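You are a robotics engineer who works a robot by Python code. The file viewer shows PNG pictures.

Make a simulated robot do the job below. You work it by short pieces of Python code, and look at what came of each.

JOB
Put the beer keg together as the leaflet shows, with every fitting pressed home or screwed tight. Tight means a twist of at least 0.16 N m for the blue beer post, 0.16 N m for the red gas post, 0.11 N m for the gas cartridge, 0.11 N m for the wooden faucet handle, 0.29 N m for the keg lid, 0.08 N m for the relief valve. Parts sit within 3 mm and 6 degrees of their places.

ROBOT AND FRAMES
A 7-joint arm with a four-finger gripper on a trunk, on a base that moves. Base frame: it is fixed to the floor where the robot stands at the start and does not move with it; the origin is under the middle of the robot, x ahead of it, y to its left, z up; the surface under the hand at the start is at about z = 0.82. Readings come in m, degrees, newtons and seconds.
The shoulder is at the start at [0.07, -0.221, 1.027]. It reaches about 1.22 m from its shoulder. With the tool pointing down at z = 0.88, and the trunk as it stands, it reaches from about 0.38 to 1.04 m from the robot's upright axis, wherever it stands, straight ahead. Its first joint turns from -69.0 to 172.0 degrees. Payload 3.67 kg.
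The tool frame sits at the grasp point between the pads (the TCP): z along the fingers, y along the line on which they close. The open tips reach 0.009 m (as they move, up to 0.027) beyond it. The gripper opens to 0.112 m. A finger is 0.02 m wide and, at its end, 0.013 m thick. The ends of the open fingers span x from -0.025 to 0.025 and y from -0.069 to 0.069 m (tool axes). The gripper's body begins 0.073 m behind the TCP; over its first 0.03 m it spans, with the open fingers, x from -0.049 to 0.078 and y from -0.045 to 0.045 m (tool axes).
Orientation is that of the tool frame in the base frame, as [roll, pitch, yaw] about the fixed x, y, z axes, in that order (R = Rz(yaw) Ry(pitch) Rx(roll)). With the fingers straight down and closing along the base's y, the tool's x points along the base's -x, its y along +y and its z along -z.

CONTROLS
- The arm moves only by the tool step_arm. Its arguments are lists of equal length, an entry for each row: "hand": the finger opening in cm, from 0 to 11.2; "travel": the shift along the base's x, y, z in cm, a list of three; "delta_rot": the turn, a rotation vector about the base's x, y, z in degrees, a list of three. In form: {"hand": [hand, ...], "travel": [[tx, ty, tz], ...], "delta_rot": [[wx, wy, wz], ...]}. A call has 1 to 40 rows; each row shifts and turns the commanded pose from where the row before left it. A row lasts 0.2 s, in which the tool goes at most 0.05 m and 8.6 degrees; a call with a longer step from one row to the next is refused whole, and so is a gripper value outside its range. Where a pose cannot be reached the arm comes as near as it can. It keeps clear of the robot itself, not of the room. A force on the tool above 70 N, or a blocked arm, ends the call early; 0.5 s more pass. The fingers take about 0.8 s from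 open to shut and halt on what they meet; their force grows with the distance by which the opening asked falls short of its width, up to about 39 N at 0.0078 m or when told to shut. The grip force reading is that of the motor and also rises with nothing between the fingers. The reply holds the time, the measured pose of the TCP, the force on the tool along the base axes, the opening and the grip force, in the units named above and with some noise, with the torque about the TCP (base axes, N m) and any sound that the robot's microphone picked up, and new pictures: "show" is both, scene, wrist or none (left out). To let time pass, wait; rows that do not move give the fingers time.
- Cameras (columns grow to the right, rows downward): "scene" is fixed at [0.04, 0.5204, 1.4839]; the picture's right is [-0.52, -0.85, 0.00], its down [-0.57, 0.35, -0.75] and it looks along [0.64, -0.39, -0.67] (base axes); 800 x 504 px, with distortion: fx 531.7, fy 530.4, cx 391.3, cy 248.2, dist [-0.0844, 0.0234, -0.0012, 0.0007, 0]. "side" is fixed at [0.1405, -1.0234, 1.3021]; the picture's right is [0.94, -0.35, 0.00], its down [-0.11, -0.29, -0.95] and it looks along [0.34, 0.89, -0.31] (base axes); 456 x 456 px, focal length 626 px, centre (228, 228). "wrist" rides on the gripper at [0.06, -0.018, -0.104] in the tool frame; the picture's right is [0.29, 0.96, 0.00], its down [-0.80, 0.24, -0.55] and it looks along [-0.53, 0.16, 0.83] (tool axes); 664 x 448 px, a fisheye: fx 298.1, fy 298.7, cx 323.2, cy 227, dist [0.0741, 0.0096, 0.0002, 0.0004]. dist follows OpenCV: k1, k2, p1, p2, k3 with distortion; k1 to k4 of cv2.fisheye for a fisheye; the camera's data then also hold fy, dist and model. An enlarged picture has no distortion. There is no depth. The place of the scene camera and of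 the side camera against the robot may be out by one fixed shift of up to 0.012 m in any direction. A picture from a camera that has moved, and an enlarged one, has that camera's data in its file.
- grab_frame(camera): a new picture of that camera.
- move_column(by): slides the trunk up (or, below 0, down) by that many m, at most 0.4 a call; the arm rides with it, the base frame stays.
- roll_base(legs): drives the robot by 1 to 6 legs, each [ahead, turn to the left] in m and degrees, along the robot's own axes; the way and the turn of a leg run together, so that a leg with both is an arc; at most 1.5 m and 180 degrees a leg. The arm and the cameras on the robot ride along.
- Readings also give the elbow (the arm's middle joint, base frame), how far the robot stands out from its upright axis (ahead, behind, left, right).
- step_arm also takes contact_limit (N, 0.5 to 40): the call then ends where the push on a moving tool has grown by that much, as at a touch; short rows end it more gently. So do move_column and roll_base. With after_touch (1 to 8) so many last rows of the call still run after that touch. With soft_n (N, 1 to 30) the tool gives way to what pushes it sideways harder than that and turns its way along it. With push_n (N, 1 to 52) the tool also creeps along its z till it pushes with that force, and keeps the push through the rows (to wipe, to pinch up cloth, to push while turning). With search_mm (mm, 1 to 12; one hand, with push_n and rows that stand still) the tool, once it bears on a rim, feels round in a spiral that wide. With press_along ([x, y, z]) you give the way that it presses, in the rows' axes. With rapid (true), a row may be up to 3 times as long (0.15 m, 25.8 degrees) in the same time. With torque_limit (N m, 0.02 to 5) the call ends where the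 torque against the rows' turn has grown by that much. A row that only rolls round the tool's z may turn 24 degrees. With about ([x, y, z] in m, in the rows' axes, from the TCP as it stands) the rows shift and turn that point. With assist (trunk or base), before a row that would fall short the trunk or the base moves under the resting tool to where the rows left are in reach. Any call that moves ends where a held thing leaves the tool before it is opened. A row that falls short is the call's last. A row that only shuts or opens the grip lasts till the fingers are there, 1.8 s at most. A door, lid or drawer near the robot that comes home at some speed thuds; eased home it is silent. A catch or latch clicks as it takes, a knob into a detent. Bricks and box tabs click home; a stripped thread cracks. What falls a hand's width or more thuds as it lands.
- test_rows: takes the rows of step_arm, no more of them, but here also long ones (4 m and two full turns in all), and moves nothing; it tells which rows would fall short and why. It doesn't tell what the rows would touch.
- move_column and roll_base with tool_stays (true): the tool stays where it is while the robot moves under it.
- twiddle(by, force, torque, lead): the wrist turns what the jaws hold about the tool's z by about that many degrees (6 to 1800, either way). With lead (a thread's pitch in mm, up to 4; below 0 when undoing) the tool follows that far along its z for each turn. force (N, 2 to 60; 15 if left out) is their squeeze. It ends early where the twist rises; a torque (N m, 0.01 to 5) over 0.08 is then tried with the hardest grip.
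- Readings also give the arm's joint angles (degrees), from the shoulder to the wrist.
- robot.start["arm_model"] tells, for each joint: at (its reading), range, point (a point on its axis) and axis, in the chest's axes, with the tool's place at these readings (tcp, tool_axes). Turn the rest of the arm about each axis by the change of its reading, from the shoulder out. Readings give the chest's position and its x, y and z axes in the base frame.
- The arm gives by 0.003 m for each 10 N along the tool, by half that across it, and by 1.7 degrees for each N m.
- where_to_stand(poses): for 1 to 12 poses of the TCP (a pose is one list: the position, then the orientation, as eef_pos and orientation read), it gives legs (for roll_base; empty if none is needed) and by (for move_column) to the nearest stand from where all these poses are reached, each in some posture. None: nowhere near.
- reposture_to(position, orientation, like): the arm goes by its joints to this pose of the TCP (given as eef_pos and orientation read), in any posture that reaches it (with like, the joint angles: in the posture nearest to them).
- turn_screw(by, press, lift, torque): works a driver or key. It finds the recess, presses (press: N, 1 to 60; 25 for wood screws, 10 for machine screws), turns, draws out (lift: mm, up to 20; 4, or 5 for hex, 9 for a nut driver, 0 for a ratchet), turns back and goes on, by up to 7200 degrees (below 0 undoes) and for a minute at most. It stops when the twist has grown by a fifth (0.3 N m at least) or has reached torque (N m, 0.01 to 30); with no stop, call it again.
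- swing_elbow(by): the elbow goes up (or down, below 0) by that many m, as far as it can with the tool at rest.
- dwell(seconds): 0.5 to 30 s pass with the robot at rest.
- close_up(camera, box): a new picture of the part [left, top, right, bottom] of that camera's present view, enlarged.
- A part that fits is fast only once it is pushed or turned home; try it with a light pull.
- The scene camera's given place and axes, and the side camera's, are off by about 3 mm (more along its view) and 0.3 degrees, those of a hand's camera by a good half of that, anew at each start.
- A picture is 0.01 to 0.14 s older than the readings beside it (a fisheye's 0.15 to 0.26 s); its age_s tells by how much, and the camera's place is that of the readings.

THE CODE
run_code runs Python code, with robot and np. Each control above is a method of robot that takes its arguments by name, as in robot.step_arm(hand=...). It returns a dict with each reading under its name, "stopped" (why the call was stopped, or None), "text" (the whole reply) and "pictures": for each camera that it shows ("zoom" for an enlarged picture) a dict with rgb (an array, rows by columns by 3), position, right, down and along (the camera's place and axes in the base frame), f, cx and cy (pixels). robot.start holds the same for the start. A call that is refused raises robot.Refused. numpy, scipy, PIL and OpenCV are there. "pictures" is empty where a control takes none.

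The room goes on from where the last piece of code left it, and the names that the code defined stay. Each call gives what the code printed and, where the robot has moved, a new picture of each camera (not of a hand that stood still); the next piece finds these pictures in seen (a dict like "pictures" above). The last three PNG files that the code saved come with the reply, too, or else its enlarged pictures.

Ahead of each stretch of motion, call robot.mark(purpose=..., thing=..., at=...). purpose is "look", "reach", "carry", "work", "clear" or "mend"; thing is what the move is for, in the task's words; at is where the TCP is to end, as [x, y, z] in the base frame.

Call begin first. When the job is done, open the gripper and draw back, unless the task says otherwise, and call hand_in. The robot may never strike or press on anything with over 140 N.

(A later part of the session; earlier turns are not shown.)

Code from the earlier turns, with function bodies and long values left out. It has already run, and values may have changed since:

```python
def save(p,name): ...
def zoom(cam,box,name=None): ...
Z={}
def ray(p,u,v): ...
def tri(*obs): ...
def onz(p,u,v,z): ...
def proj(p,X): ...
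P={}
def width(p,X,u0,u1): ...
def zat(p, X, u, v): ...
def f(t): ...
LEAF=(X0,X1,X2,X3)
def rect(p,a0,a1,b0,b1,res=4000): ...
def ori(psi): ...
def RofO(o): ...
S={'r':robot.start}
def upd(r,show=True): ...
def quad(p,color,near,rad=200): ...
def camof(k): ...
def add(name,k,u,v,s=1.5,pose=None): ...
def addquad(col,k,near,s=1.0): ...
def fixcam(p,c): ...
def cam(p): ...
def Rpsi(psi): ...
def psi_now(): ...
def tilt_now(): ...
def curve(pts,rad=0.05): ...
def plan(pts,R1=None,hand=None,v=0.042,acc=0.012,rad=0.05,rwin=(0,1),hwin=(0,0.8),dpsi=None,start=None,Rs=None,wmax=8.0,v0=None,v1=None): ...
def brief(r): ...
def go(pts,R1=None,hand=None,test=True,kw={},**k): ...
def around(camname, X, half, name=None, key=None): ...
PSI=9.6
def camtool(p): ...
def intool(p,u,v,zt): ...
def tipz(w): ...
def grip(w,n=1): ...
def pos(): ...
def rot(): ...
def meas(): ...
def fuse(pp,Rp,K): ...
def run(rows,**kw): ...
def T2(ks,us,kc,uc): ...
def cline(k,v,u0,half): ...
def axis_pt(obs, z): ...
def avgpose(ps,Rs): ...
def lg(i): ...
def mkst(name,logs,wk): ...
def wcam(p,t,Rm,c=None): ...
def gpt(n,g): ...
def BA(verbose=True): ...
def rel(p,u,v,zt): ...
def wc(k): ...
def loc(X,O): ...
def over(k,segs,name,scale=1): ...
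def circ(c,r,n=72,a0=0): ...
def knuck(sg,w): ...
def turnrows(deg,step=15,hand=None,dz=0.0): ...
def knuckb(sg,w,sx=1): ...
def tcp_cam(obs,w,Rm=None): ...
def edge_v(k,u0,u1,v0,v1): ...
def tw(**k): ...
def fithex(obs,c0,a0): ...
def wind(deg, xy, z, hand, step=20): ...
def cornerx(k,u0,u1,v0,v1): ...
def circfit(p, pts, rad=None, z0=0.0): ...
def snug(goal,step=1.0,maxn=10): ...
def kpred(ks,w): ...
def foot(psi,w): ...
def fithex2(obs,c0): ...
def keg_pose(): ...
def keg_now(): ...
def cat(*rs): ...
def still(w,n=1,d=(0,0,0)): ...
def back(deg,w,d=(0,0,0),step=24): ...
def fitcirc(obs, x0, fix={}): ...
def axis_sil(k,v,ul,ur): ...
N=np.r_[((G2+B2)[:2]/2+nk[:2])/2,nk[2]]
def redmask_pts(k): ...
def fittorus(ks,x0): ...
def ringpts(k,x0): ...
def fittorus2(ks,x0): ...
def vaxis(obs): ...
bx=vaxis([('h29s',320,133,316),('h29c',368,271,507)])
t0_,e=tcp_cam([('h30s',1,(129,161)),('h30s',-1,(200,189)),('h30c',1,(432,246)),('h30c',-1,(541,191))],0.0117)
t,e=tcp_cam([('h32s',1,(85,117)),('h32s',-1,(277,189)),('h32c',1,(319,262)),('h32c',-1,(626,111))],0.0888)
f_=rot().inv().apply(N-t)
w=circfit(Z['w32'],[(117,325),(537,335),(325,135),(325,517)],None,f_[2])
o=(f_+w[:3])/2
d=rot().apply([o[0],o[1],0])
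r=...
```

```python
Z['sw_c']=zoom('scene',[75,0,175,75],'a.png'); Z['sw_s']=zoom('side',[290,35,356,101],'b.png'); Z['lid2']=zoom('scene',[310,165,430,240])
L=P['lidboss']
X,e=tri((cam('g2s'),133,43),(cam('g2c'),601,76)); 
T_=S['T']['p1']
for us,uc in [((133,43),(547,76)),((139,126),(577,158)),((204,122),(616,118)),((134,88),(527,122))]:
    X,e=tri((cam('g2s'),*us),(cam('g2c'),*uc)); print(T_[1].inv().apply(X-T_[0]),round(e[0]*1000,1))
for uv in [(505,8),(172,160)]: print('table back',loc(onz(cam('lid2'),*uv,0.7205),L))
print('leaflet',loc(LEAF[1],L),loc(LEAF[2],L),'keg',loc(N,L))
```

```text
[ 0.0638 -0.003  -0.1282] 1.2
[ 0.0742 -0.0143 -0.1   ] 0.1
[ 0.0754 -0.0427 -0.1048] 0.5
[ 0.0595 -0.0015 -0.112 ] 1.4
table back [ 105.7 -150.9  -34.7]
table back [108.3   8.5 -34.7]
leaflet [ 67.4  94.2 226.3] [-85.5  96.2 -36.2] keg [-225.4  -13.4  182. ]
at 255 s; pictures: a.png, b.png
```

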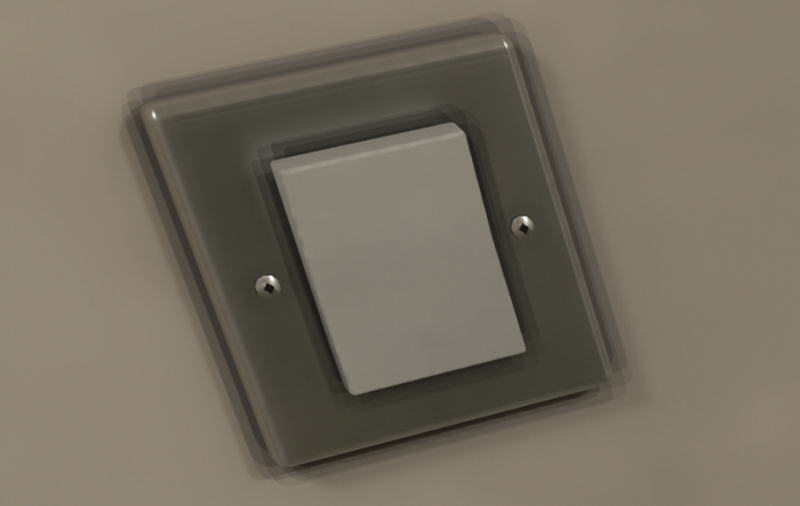

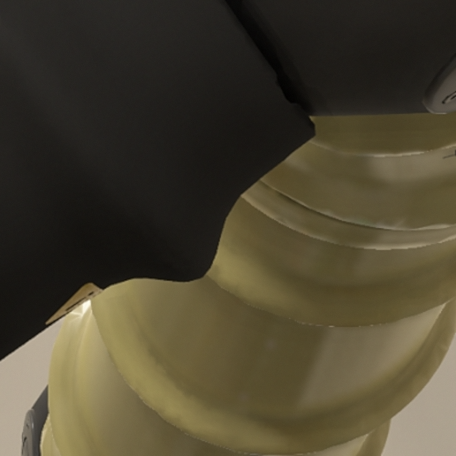

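```python
sp=robot.start['pictures']; X,e=tri((cam(sp['scene']),124,37),(cam(sp['side']),320,69)); print('switch',loc(X,L),e)
assert loc(X,L)[0]>95
ld,e=fitcirc([(cam('lid2'),[(230,240),(511,232),(372,150),(370,320)]),(wc('w1_lid'),[(116,315),(340,507),(566,345)])],[*L[:2],0.748,0.048]); print(ld,e)
S['p']=pos()-[0,0,0.009]   # commanded pose lies deeper under the 20 N push
tgt=np.r_[L[:2],0.7655+0.0088+0.004]
robot.mark(purpose='reach',thing='keg lid',at=list(np.r_[L[:2],0.754]))
p=pos()
r=go([p+[0,0,0.075],np.r_[tgt[:2],1.01],tgt],Rpsi(99.6),11.2,rad=[0.025,0.05],rwin=(0.1,0.65),hwin=(0.13,0.5))
Z['w34']=zoom('wrist',[190,50,470,300],'a.png')
around('scene',L+[0,0,0.025],0.14,'b.png','g34c');around('side',L+[0,0,0.045],0.09,'c.png','g34s');
kpred(['g34c','g34s'],r['opening'])
```

```text
switch [ 96.2 387.3 439.6] [np.float64(8.975866647402155e-05), np.float64(8.975866647420725e-05)]
[0.9189 0.0537 0.7452 0.0489] [ 0.1  0.2  0.6  0.5 -0.8  0.2 -0.7]
t 256.3 pos [0.7013 0.0026 0.9495] psi 9.5 tilt [-0.26  0.12] F [-0.2, -0.7, -0.1] T [-0.01, 0.06, -0.01] open 0.0888 grip 0.0 J [149.6, 45.5, 30.3, 116.6, -58.2, -67.5, 58.6] STOP stopped in row 3: the held thing left the tool; the commanded pose is now the measured one
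   > joints allow a turn about the tool's z of: [190.0, -240.0]
   > stopped in row 3: the held thing left the tool; the commanded pose is now the measured one
   est [0.7013 0.0026 0.9495] innov mm [-218.8  -50.5  171.2] deg [ -0.14   0.37 -90.1 ]
   rows 20 err mm [-218.8  -50.5  171.2]
g34c {(1, 1): [833.0, 114.0], (1, -1): [704.0, 36.0], (-1, 1): [1130.0, -32.0], (-1, -1): [999.0, -102.0]}
g34s {(1, 1): [-359.0, -167.0], (1, -1): [-240.0, -186.0], (-1, 1): [-151.0, -84.0], (-1, -1): [-26.0, -106.0]}
at 256 s; pictures: scene, wrist, side, a.png, b.png, c.png
```

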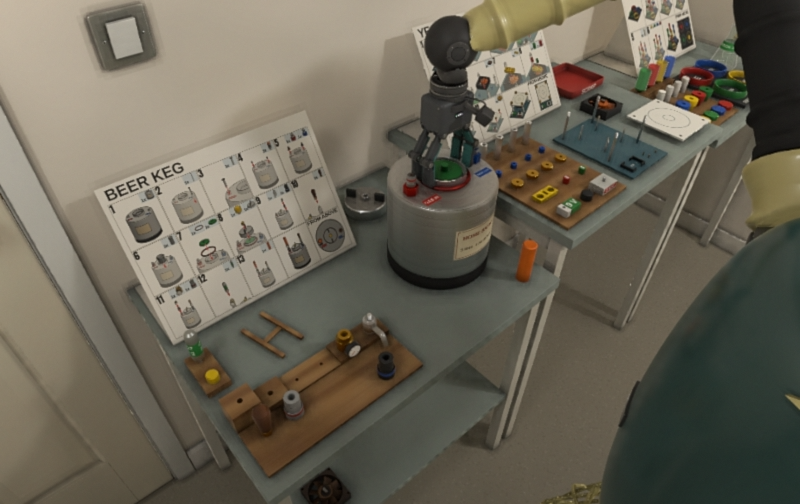

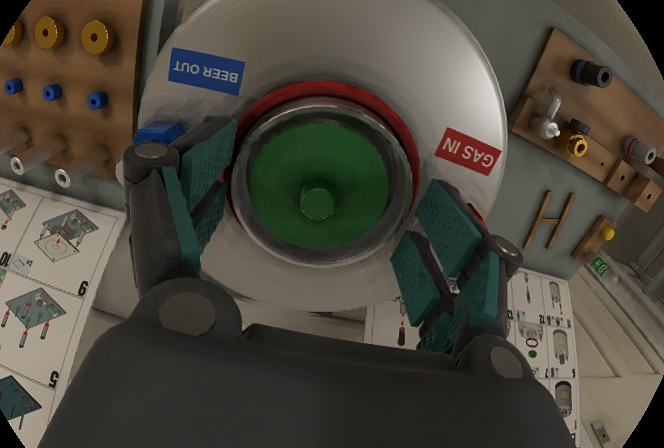

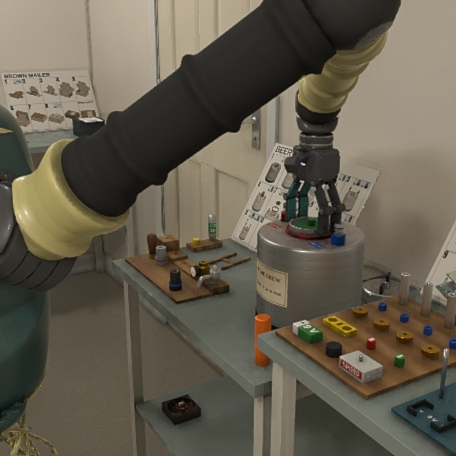

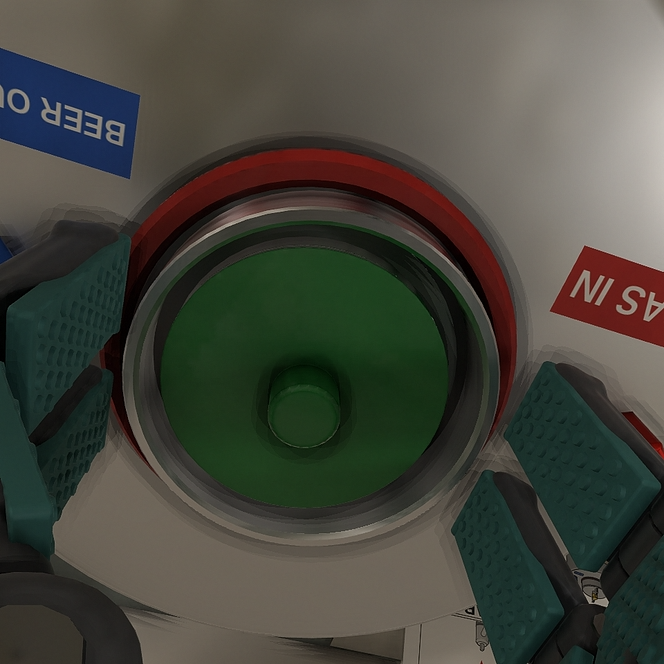

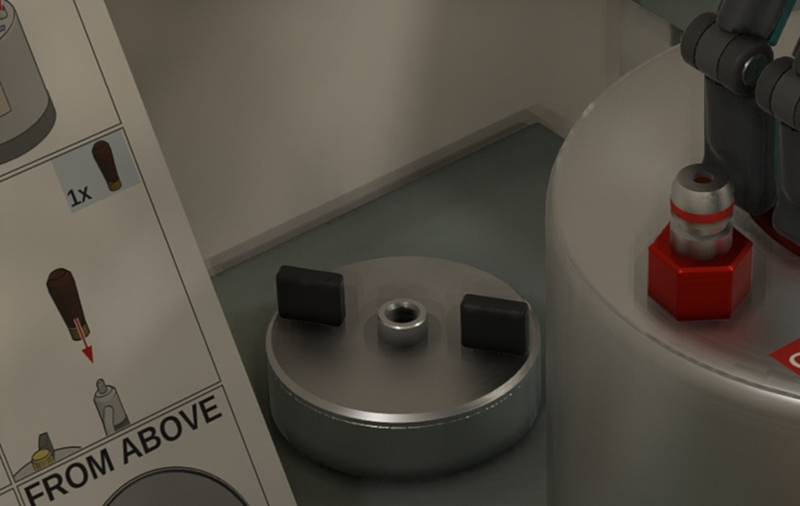

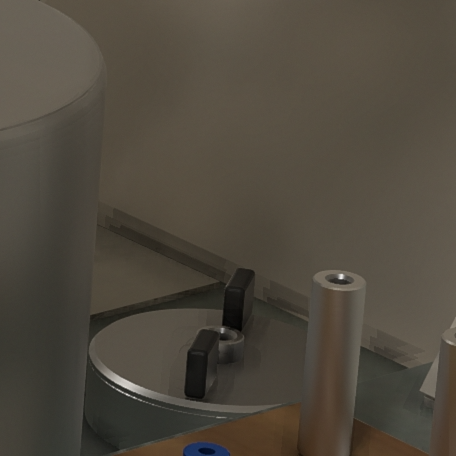

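```python
L=np.r_[(P['lidboss'][:2]+ld[:2])/2,P['lidboss'][2]]
tgt=np.r_[L[:2],0.7655+0.0088+0.002]
robot.mark(purpose='reach',thing='keg lid',at=list(np.r_[L[:2],0.753]))
S['p'][:2]=[0.7004,0.0022]
p=pos()
r=go([np.r_[p[:2],1.01],np.r_[tgt[:2],1.01],tgt],Rpsi(99.6),11.2,rad=[0.025,0.05],rwin=(0.08,0.65),hwin=(0.1,0.5))
Z['w34']=zoom('wrist',[190,50,470,300],'a.png')
around('scene',L+[0,0,0.025],0.14,'b.png','g34c');around('side',L+[0,0,0.045],0.09,'c.png','g34s');
kpred(['g34c','g34s'],r['opening'])
```

```text
t 260.8 pos [0.9204 0.0531 0.7771] psi 99.6 tilt [-0.01  0.04] F [-0.2, -0.5, 1.0] T [-0.02, 0.0, 0.01] open 0.112 grip 0.1 J [114.8, 40.3, 45.9, 83.4, -66.4, -66.4, -43.9]  
   > joints allow a turn about the tool's z of: [290.0, -130.0]
   est [0.9199 0.0533 0.7767] innov mm [ 0.9 -0.3  0.8] deg [0.1  0.02 0.1 ]
   rows 20 err mm [ 0.4 -0.1  0.4]
g34c {(1, 1): [585.0, 228.0], (1, -1): [468.0, 286.0], (-1, 1): [332.0, 59.0], (-1, -1): [217.0, 110.0]}
g34s {(1, 1): [141.0, 242.0], (1, -1): [48.0, 198.0], (-1, 1): [412.0, 175.0], (-1, -1): [315.0, 135.0]}
at 261 s; pictures: scene, wrist, side, a.png, b.png, c.png
```

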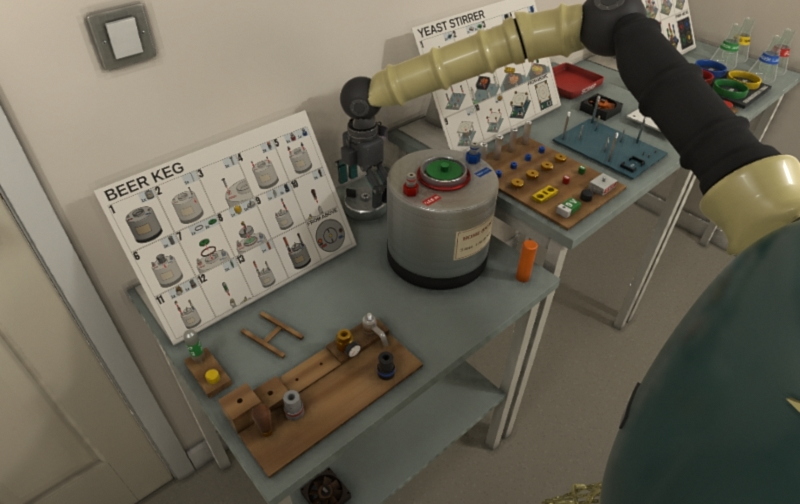

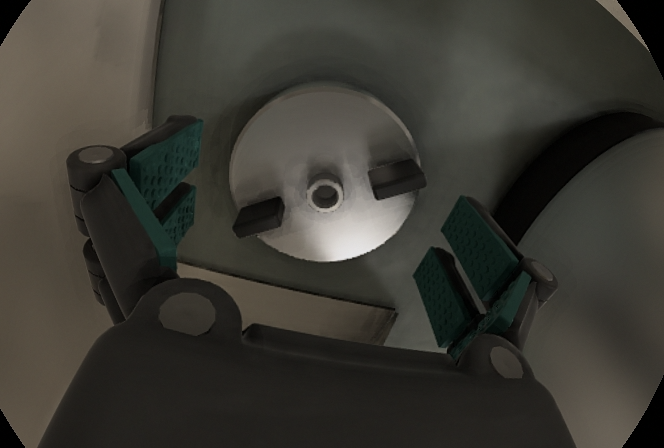

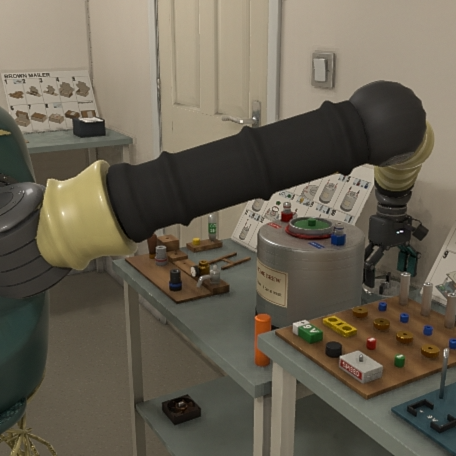

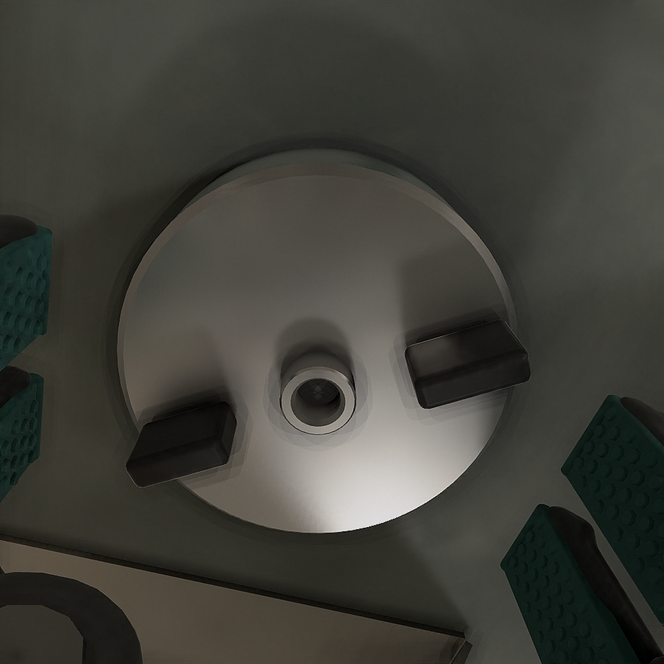

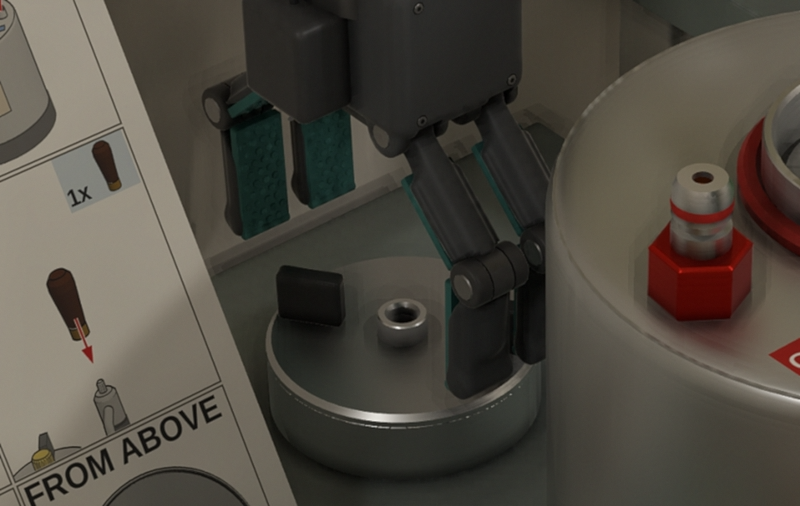

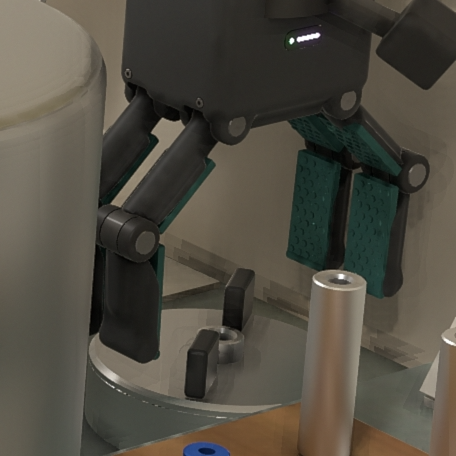

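```python
t,e=tcp_cam([('g34s',1,(145,243)),('g34s',-1,(417,175)),('g34c',1,(463,288),-1),('g34c',-1,(212,109),-1)],0.112)
X,e2=T2('g34s',(223,333),'g34c',(402,311))
f_=rot().inv().apply(X-t); w=rel(Z['w34'],318.5,403,f_[2]); print(t,e,X,e2,f_,w)
top=zat(cam('g34s'),X,222,355); print('lid top',top)
o=(f_+w)/2; assert np.linalg.norm(o[:2])<0.004
S['p']=t.copy(); d=rot().apply([o[0],o[1],0]); d[2]=0
ZL=0.7478-0.0105+0.0156
r=go([t+d+[0,0,-0.006],np.r_[(t+d)[:2],ZL]],Rpsi(99.6),None,acc=0.005,rad=0.002)
r=grip(9.3)
assert 0.094<r['opening']<0.100
robot.mark(purpose='carry',thing='keg lid',at=list(np.r_[N[:2],0.965]))
p=pos()
r=go([np.r_[p[:2],1.02],np.r_[N[:2],1.02],np.r_[N[:2],0.986]],Rpsi(219.6),None,rad=[0.04,0.02],acc=0.009,rwin=(0.36,0.97),dpsi=120)
around('side',N+[0,0,0.025],0.085,'a.png','h35s');around('scene',N+[0,0,0.025],0.11,'b.png','h35c');Z['w35']=zoom('wrist',[190,70,470,320],'c.png')
```

```text
[0.9222 0.054  0.7755] [ 0.3  0.1 -1.3  1.  -0.7 -2.2  0.5  0.9] [0.9212 0.053  0.7559] 0.51 [0.0008 0.0012 0.0196] [-0.0009  0.0011  0.0196]
lid top 0.7471855578941435
t 261.8 pos [0.9177 0.0526 0.7552] psi 99.6 tilt [-0.    0.02] F [-0.5, 0.0, 0.3] T [-0.01, -0.01, -0.01] open 0.112 grip 0.1 J [113.6, 40.0, 45.1, 83.5, -66.8, -64.6, -43.5]  
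   > joints allow a turn about the tool's z of: [290.0, -130.0]
   est [0.9177 0.0535 0.7552] innov mm [-3.4 -1.2  2.3] deg [0.1  0.02 0.1 ]
   rows 4 err mm [-3.4 -0.3  2.3]
t 262.6 pos [0.9178 0.0522 0.7554] psi 99.6 tilt [0.02 0.05] F [0.3, -0.2, -0.3] T [-0.01, 0.04, 0.0] open 0.0969 grip 15.5 J [113.6, 40.0, 45.1, 83.6, -66.8, -64.5, -43.5]  
   > mean force: [0.42, -0.07, 1.02]
   > joints allow a turn about the tool's z of: [290.0, -130.0]
   est [0.9177 0.0532 0.7552] innov mm [ 0.1 -1.3  0.2] deg [ 0.09 -0.09  0.07]
t 267.8 pos [0.7014 0.0033 0.9836] psi -140.4 tilt [-0.03  0.03] F [0.4, -0.3, -3.0] T [-0.03, 0.03, -0.02] open 0.0969 grip 15.3 J [130.4, 58.1, 61.6, 115.2, -68.8, -87.9, -143.4]  
   > joints allow a turn about the tool's z of: [360.0, -30.0]
   est [0.7007 0.0027 0.9836] innov mm [ 1.3  1.  -2.4] deg [0.08 0.06 0.  ]
   rows 24 err mm [ 0.6  0.5 -2.4]
at 268 s; pictures: scene, wrist, side, a.png, b.png, c.png
```

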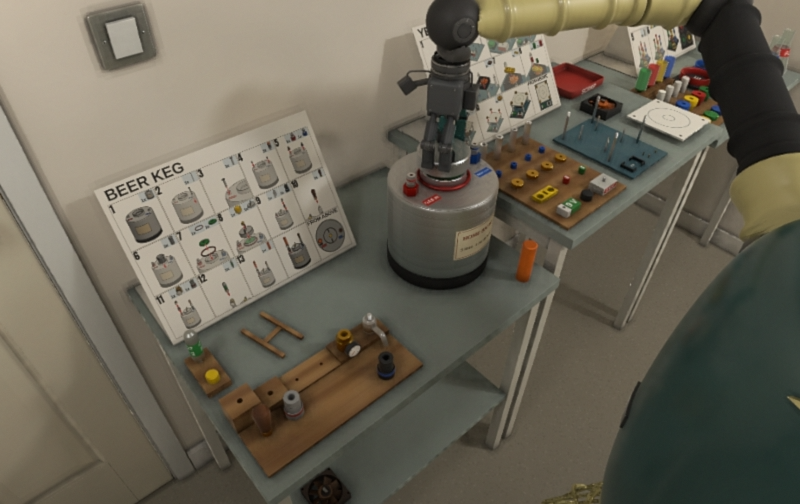

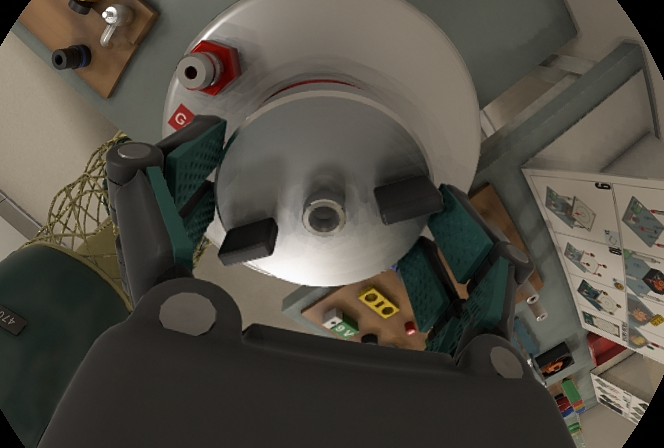

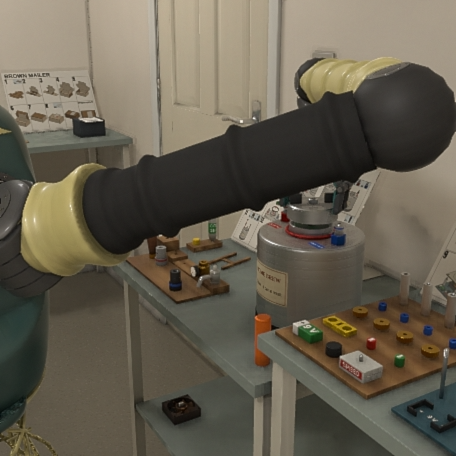

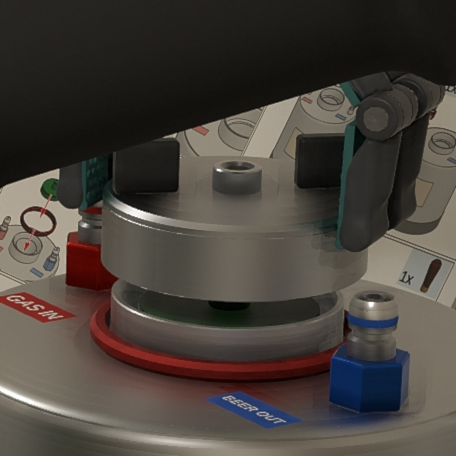

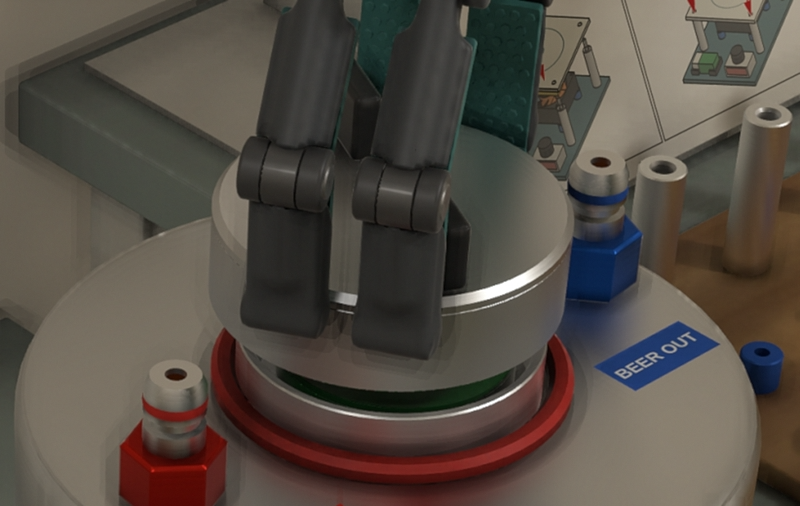

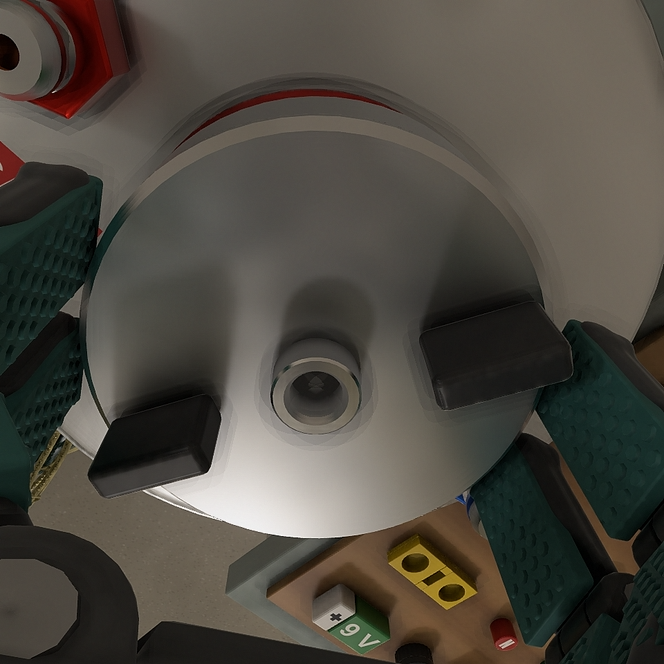

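```python
lx=vaxis([('h35s',250,102,367),('h35c',280,210,569)]); zb=zat(cam('h35s'),np.r_[lx,0],237,167); print('lid',lx,'boss z',zb,'N',N)
print('boss side u check',proj(cam('h35s'),np.r_[lx,zb]))
nx=vaxis([('h35s',320,111,343),('h35c',370,235,546)]); print('neck',nx)
w=circfit(Z['w35'],[(272,397),(360,397),(316,358),(316,434)],None,pos()[2]-zb); print('boss in tool',w)
kz=zat(cam('h35s'),pos()+rot().apply(knuckb(1,0.0969,-1)),375,119)+knuckb(1,0.0969)[2]; print('tcp z',kz, proj(cam('h35s'),pos()+rot().apply(knuckb(1,0.0969,-1))))
print(rel(Z['w35'],316,397,kz-zb))
sg=[circ(np.r_[lx,zb-0.0105],0.0488),circ(np.r_[lx,zb-0.035],0.0488),circ(np.r_[lx,zb],0.008),circ(N,0.0428)]
over('h35s',sg,'a.png',2);over('h35c',sg,'b.png')
```

```text
lid [0.7025 0.0028] boss z 0.9857036114833707 N [0.7001 0.0023 0.9372]
boss side u check [[237.3922 167.0146]]
neck [0.7001 0.0018]
boss in tool [ 0.0005 -0.0001 -0.0021  0.0086]
tcp z 0.9844039924725393 [[373.1133 121.2828]]
[ 0.0001  0.0001 -0.0013]
at 268 s; pictures: a.png, b.png
```

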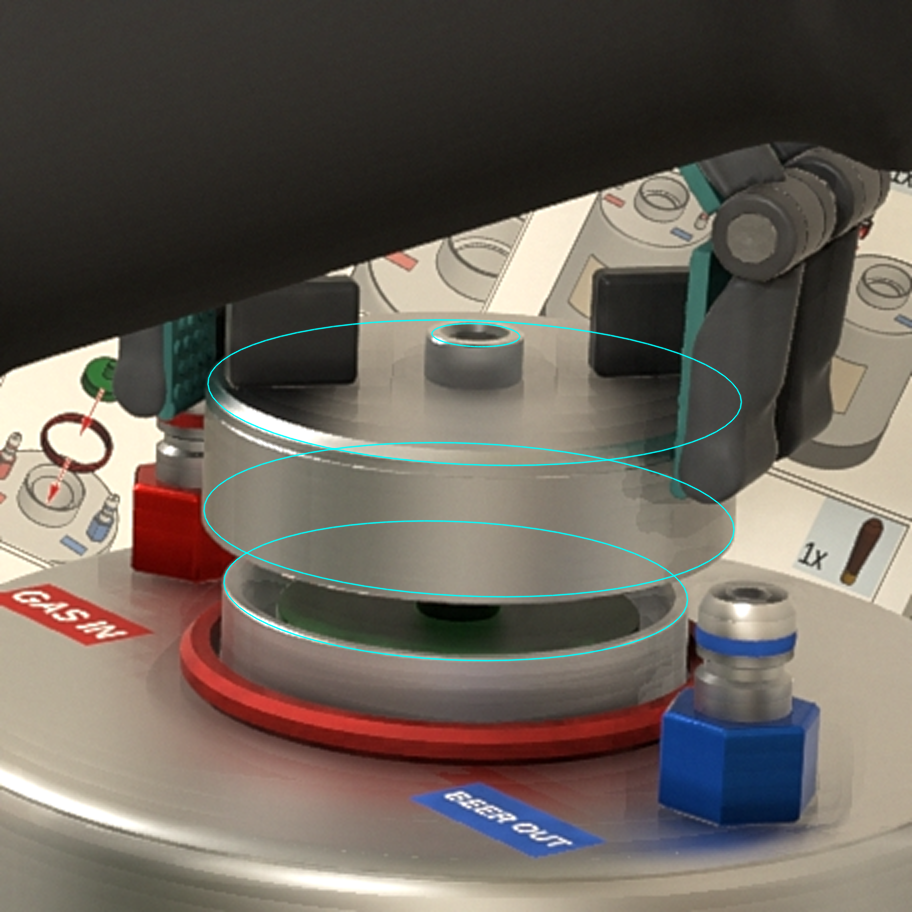

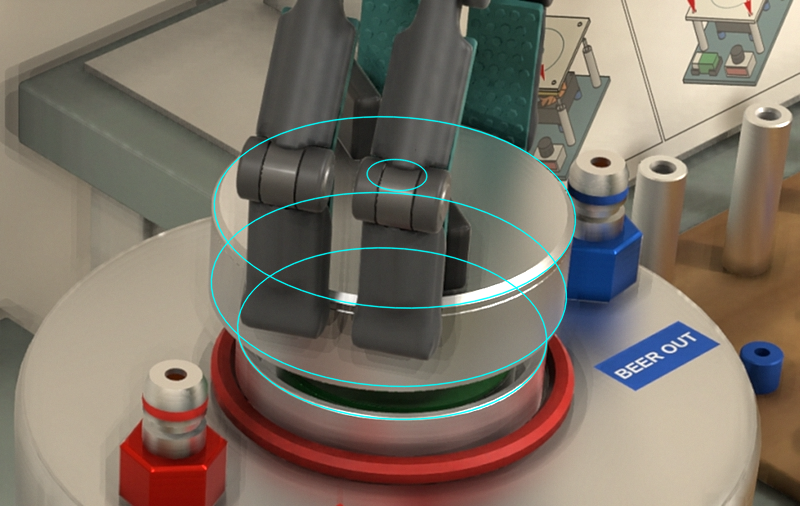

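```python
N[:2]=[0.7001,0.0021]
S['p']=np.r_[lx,0.9844]; p=pos(); d=np.r_[N[:2]-lx,0]
r=go([p+d+[0,0,-0.006],p+d+[0,0,-0.024]],None,None,rad=0.002,v=0.003,acc=0.003,kw=dict(contact_limit=4))
around('side',N+[0,0,0.01],0.07,'a.png','h36s');around('scene',N+[0,0,0.01],0.1,'b.png','h36c');
```

```text
t 269.8 pos [0.6995 0.0015 0.9683] psi -140.4 tilt [0.   0.12] F [1.6, -2.2, -1.6] T [-0.21, -0.15, -0.04] open 0.0969 grip 15.5 J [129.3, 58.7, 61.6, 116.2, -70.0, -87.1, -142.8] STOP stopped in row 8: the force on the tool changed by as much as was asked; the commanded pose now lies on the row's line, as far along as the tool got
   > joints allow a turn about the tool's z of: [360.0, -30.0]
   > stopped in row 8: the force on the tool changed by as much as was asked; the commanded pose now lies on the row's line, as far along as the tool got
   est [0.6996 0.0016 0.9683] innov mm [-0.6 -0.6  7.9] deg [ 0.11 -0.04  0.  ]
   rows 9 err mm [-0.5 -0.5  7.9]
at 270 s; pictures: scene, wrist, side, a.png, b.png
```

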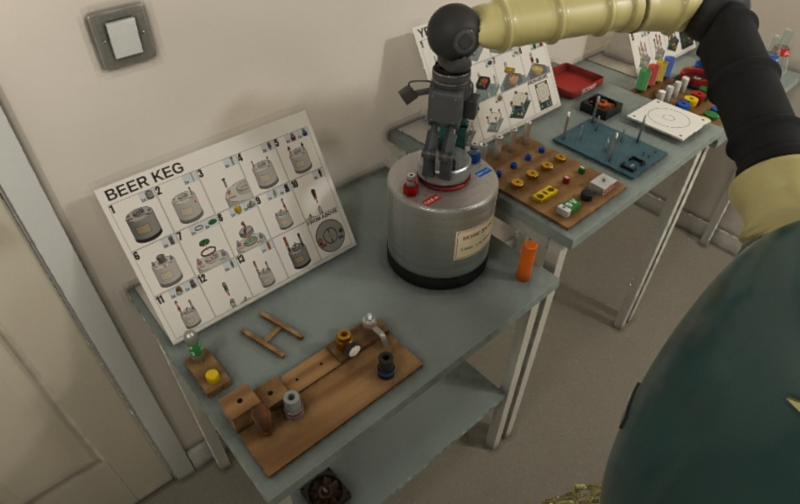

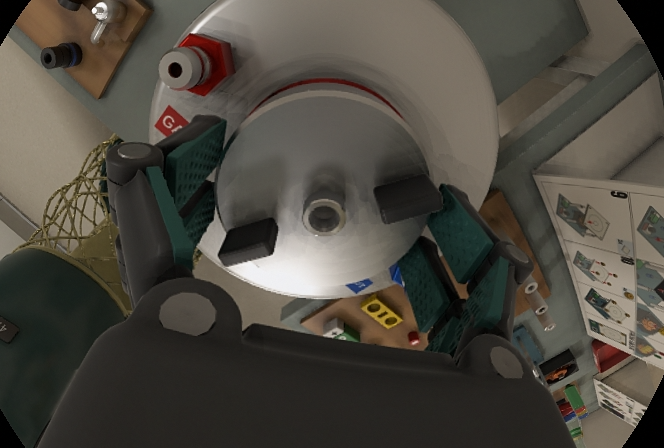

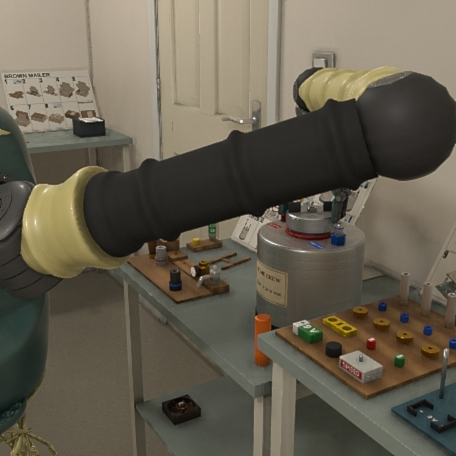

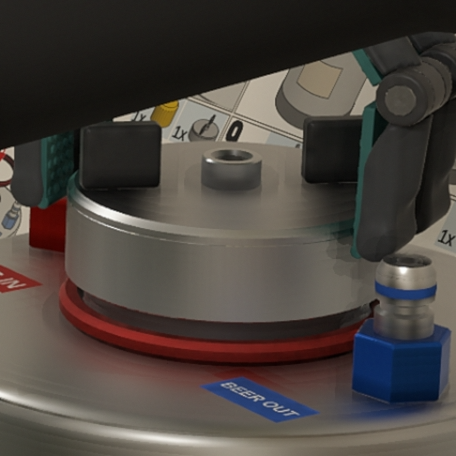

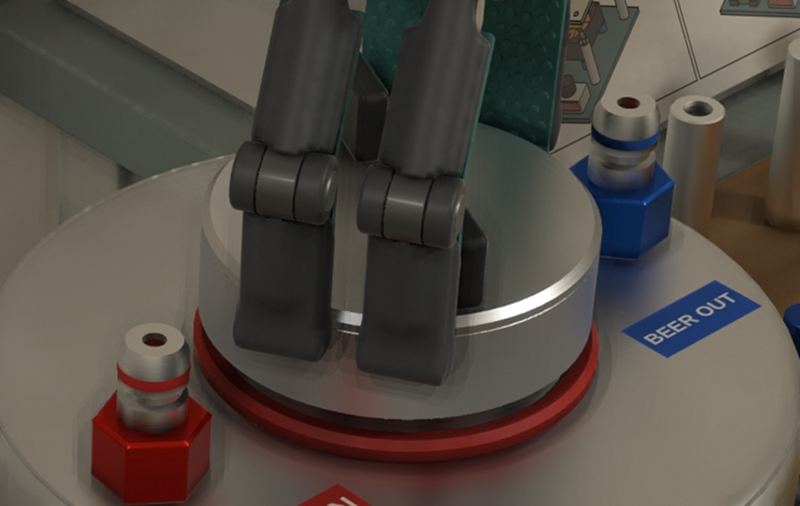

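```python
def bossz(k,uv): return zat(cam(k),N,*uv)
print('boss z',bossz('h36s',(232,156)))
robot.mark(purpose='work',thing='keg lid',at=list(pos()-[0,0,0.006]))
rows=cat(turnrows(20,10),turnrows(180,15)); rows['travel'][0]=[0.03,-0.04,0]
r=run(rows,push_n=5,torque_limit=0.2)
around('side',N+[0,0,0.01],0.07,'a.png','h37s');around('scene',N+[0,0,0.01],0.1,'b.png','h37c');
```

```text
boss z 0.9692344405768658
t 273.0 pos [0.6989 0.0019 0.9667] psi 19.5 tilt [-0.09  0.2 ] F [-0.5, 5.6, 2.9] T [0.18, -0.01, 0.02] open 0.0964 grip 14.2 J [151.7, 44.9, 29.6, 116.1, -56.2, -68.1, 47.5]  
   > joints allow a turn about the tool's z of: [190.0, -230.0]
   est [0.6991 0.0018 0.967 ] innov mm [-1.   0.7 -1.6] deg [ 0.39  0.05 -0.1 ]
at 273 s; pictures: scene, wrist, side, a.png, b.png
```

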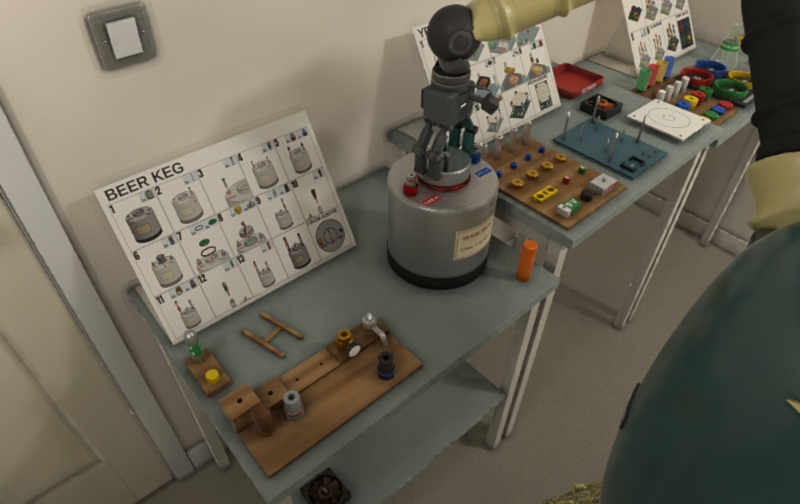

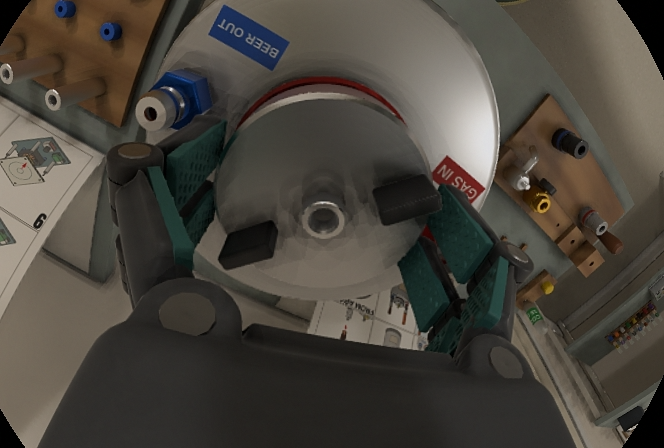

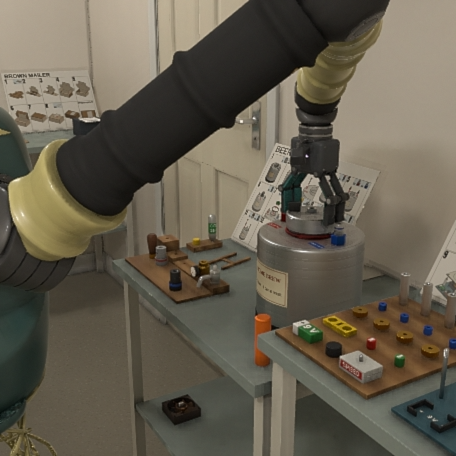

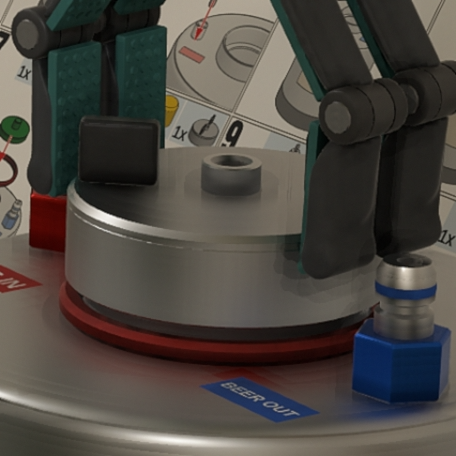

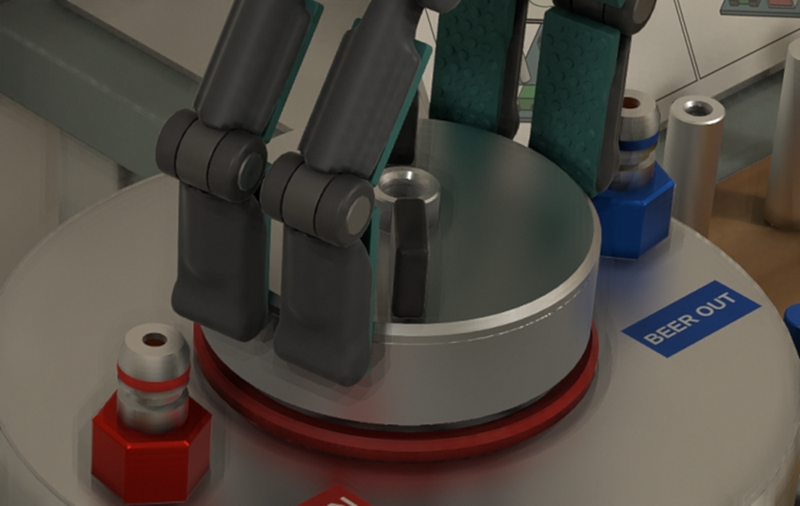

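```python
print('boss z',bossz('h37s',(231,161)))
rows=turnrows(140,14); rows['travel'][0]=[-0.005,0.06,0]
r=run(rows,push_n=3,torque_limit=0.2)
assert not r['stopped']
F=np.array(r['wrist_force'])
r=run(cat(still(S['hand'],1,(0,0,0.001)),still(10.4),back(336,10.4,(F[0]*0.0001,F[1]*0.0001,0.0005),21)))
around('side',N+[0,0,0.01],0.07,'a.png','h38s');Z['w38']=zoom('wrist',[190,70,470,320],'c.png')
```

```text
boss z 0.967655323907684
t 275.4 pos [0.6995 0.0013 0.9653] psi -120.6 tilt [0.23 0.15] F [3.9, 5.7, 0.0] T [0.09, -0.14, 0.02] open 0.0964 grip 13.9 J [161.3, 12.4, 0.3, 116.3, -16.5, -45.6, 153.3]  
   > joints allow a turn about the tool's z of: [50.0, -360.0]
   est [0.6994 0.0015 0.9656] innov mm [ 0.4 -1.1 -1.7] deg [ 0.31 -0.04 -0.12]
t 279.9 pos [0.6991 0.0011 0.9646] psi -144.5 tilt [0.17 0.04] F [-0.4, -0.5, 0.1] T [-0.02, 0.04, 0.01] open 0.1041 grip 0.0 J [136.4, 56.0, 51.9, 116.2, -67.1, -82.1, -140.8]  
   > joints allow a turn about the tool's z of: [360.0, -30.0]
   est [0.6996 0.0018 0.9646] innov mm [-0.7 -1.  -2.5] deg [-0.02  0.41  0.38]
at 280 s; pictures: scene, wrist, side, a.png, c.png
```

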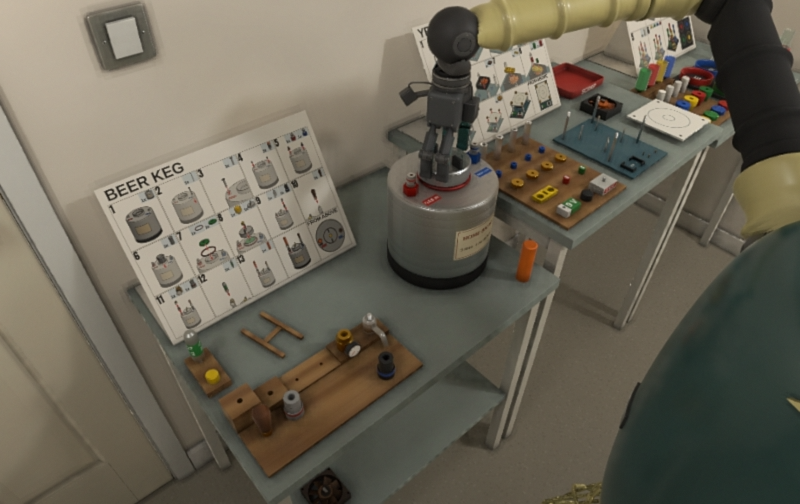

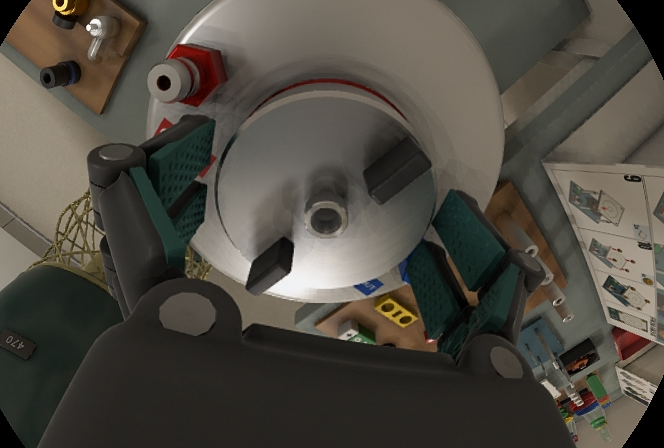

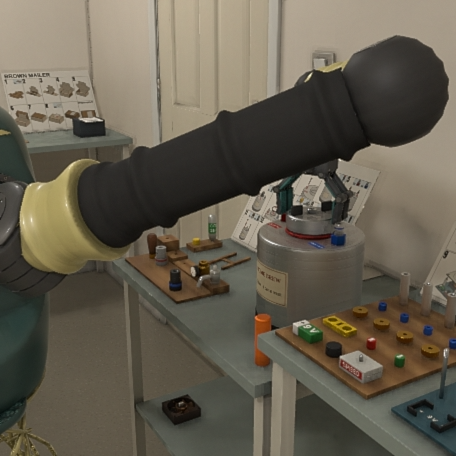

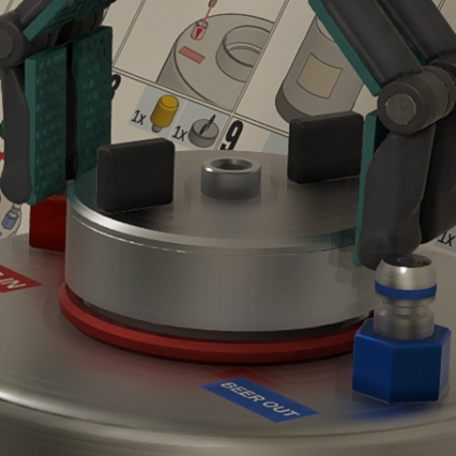

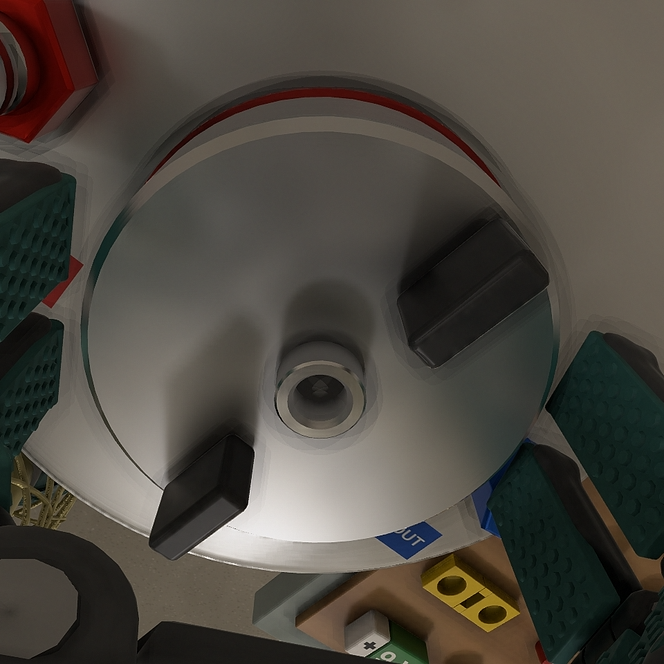

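```python
zb=bossz('h38s',(231,165)); o=rel(Z['w38'],320,400,pos()[2]+0.0003-zb); print(zb,o)
d=rot().apply([o[0],o[1],0])
r=run(cat(still(10.05,1,d),still(9.55)))
F=np.array(r['wrist_force'])
rows=cat(turnrows(150,15),turnrows(190,10)); rows['travel'][0]=[F[0]*0.008,F[1]*0.008,0]
r=run(rows,push_n=2,torque_limit=0.2)
around('side',N+[0,0,0.01],0.07,'a.png','h39s');Z['w39']=zoom('wrist',[190,70,470,320],'c.png')
```

```text
0.9664008269683145 [-0.0002  0.001  -0.0015]
t 280.4 pos [0.6993 0.0009 0.9644] psi -144.4 tilt [0.09 0.03] F [-1.1, 3.2, -0.2] T [-0.05, -0.05, -0.02] open 0.0972 grip 7.6 J [136.4, 56.2, 51.8, 116.3, -67.1, -82.0, -140.9]  
   > joints allow a turn about the tool's z of: [360.0, -30.0]
   est [0.6999 0.0009 0.9646] innov mm [-0.7 -0.  -0.2] deg [-0.01  0.31  0.28]
t 285.3 pos [0.7001 0.0005 0.9588] psi -40.1 tilt [0.07 0.36] F [1.0, -1.1, 0.6] T [-0.06, 0.01, -0.04] open 0.0963 grip 4.7 J [160.6, 18.4, 4.4, 116.5, -25.7, -47.1, 80.9] STOP stopped in row 22: the held thing left the tool; the commanded pose is now the measured one
   > joints allow a turn about the tool's z of: [140.0, -290.0]
   > stopped in row 22: the held thing left the tool; the commanded pose is now the measured one
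   est [0.7    0.0006 0.9588] innov mm [ 0.3 -0.7 -5.8] deg [ 0.17 -0.39 84.31]
at 285 s; pictures: scene, wrist, side, a.png, c.png
```

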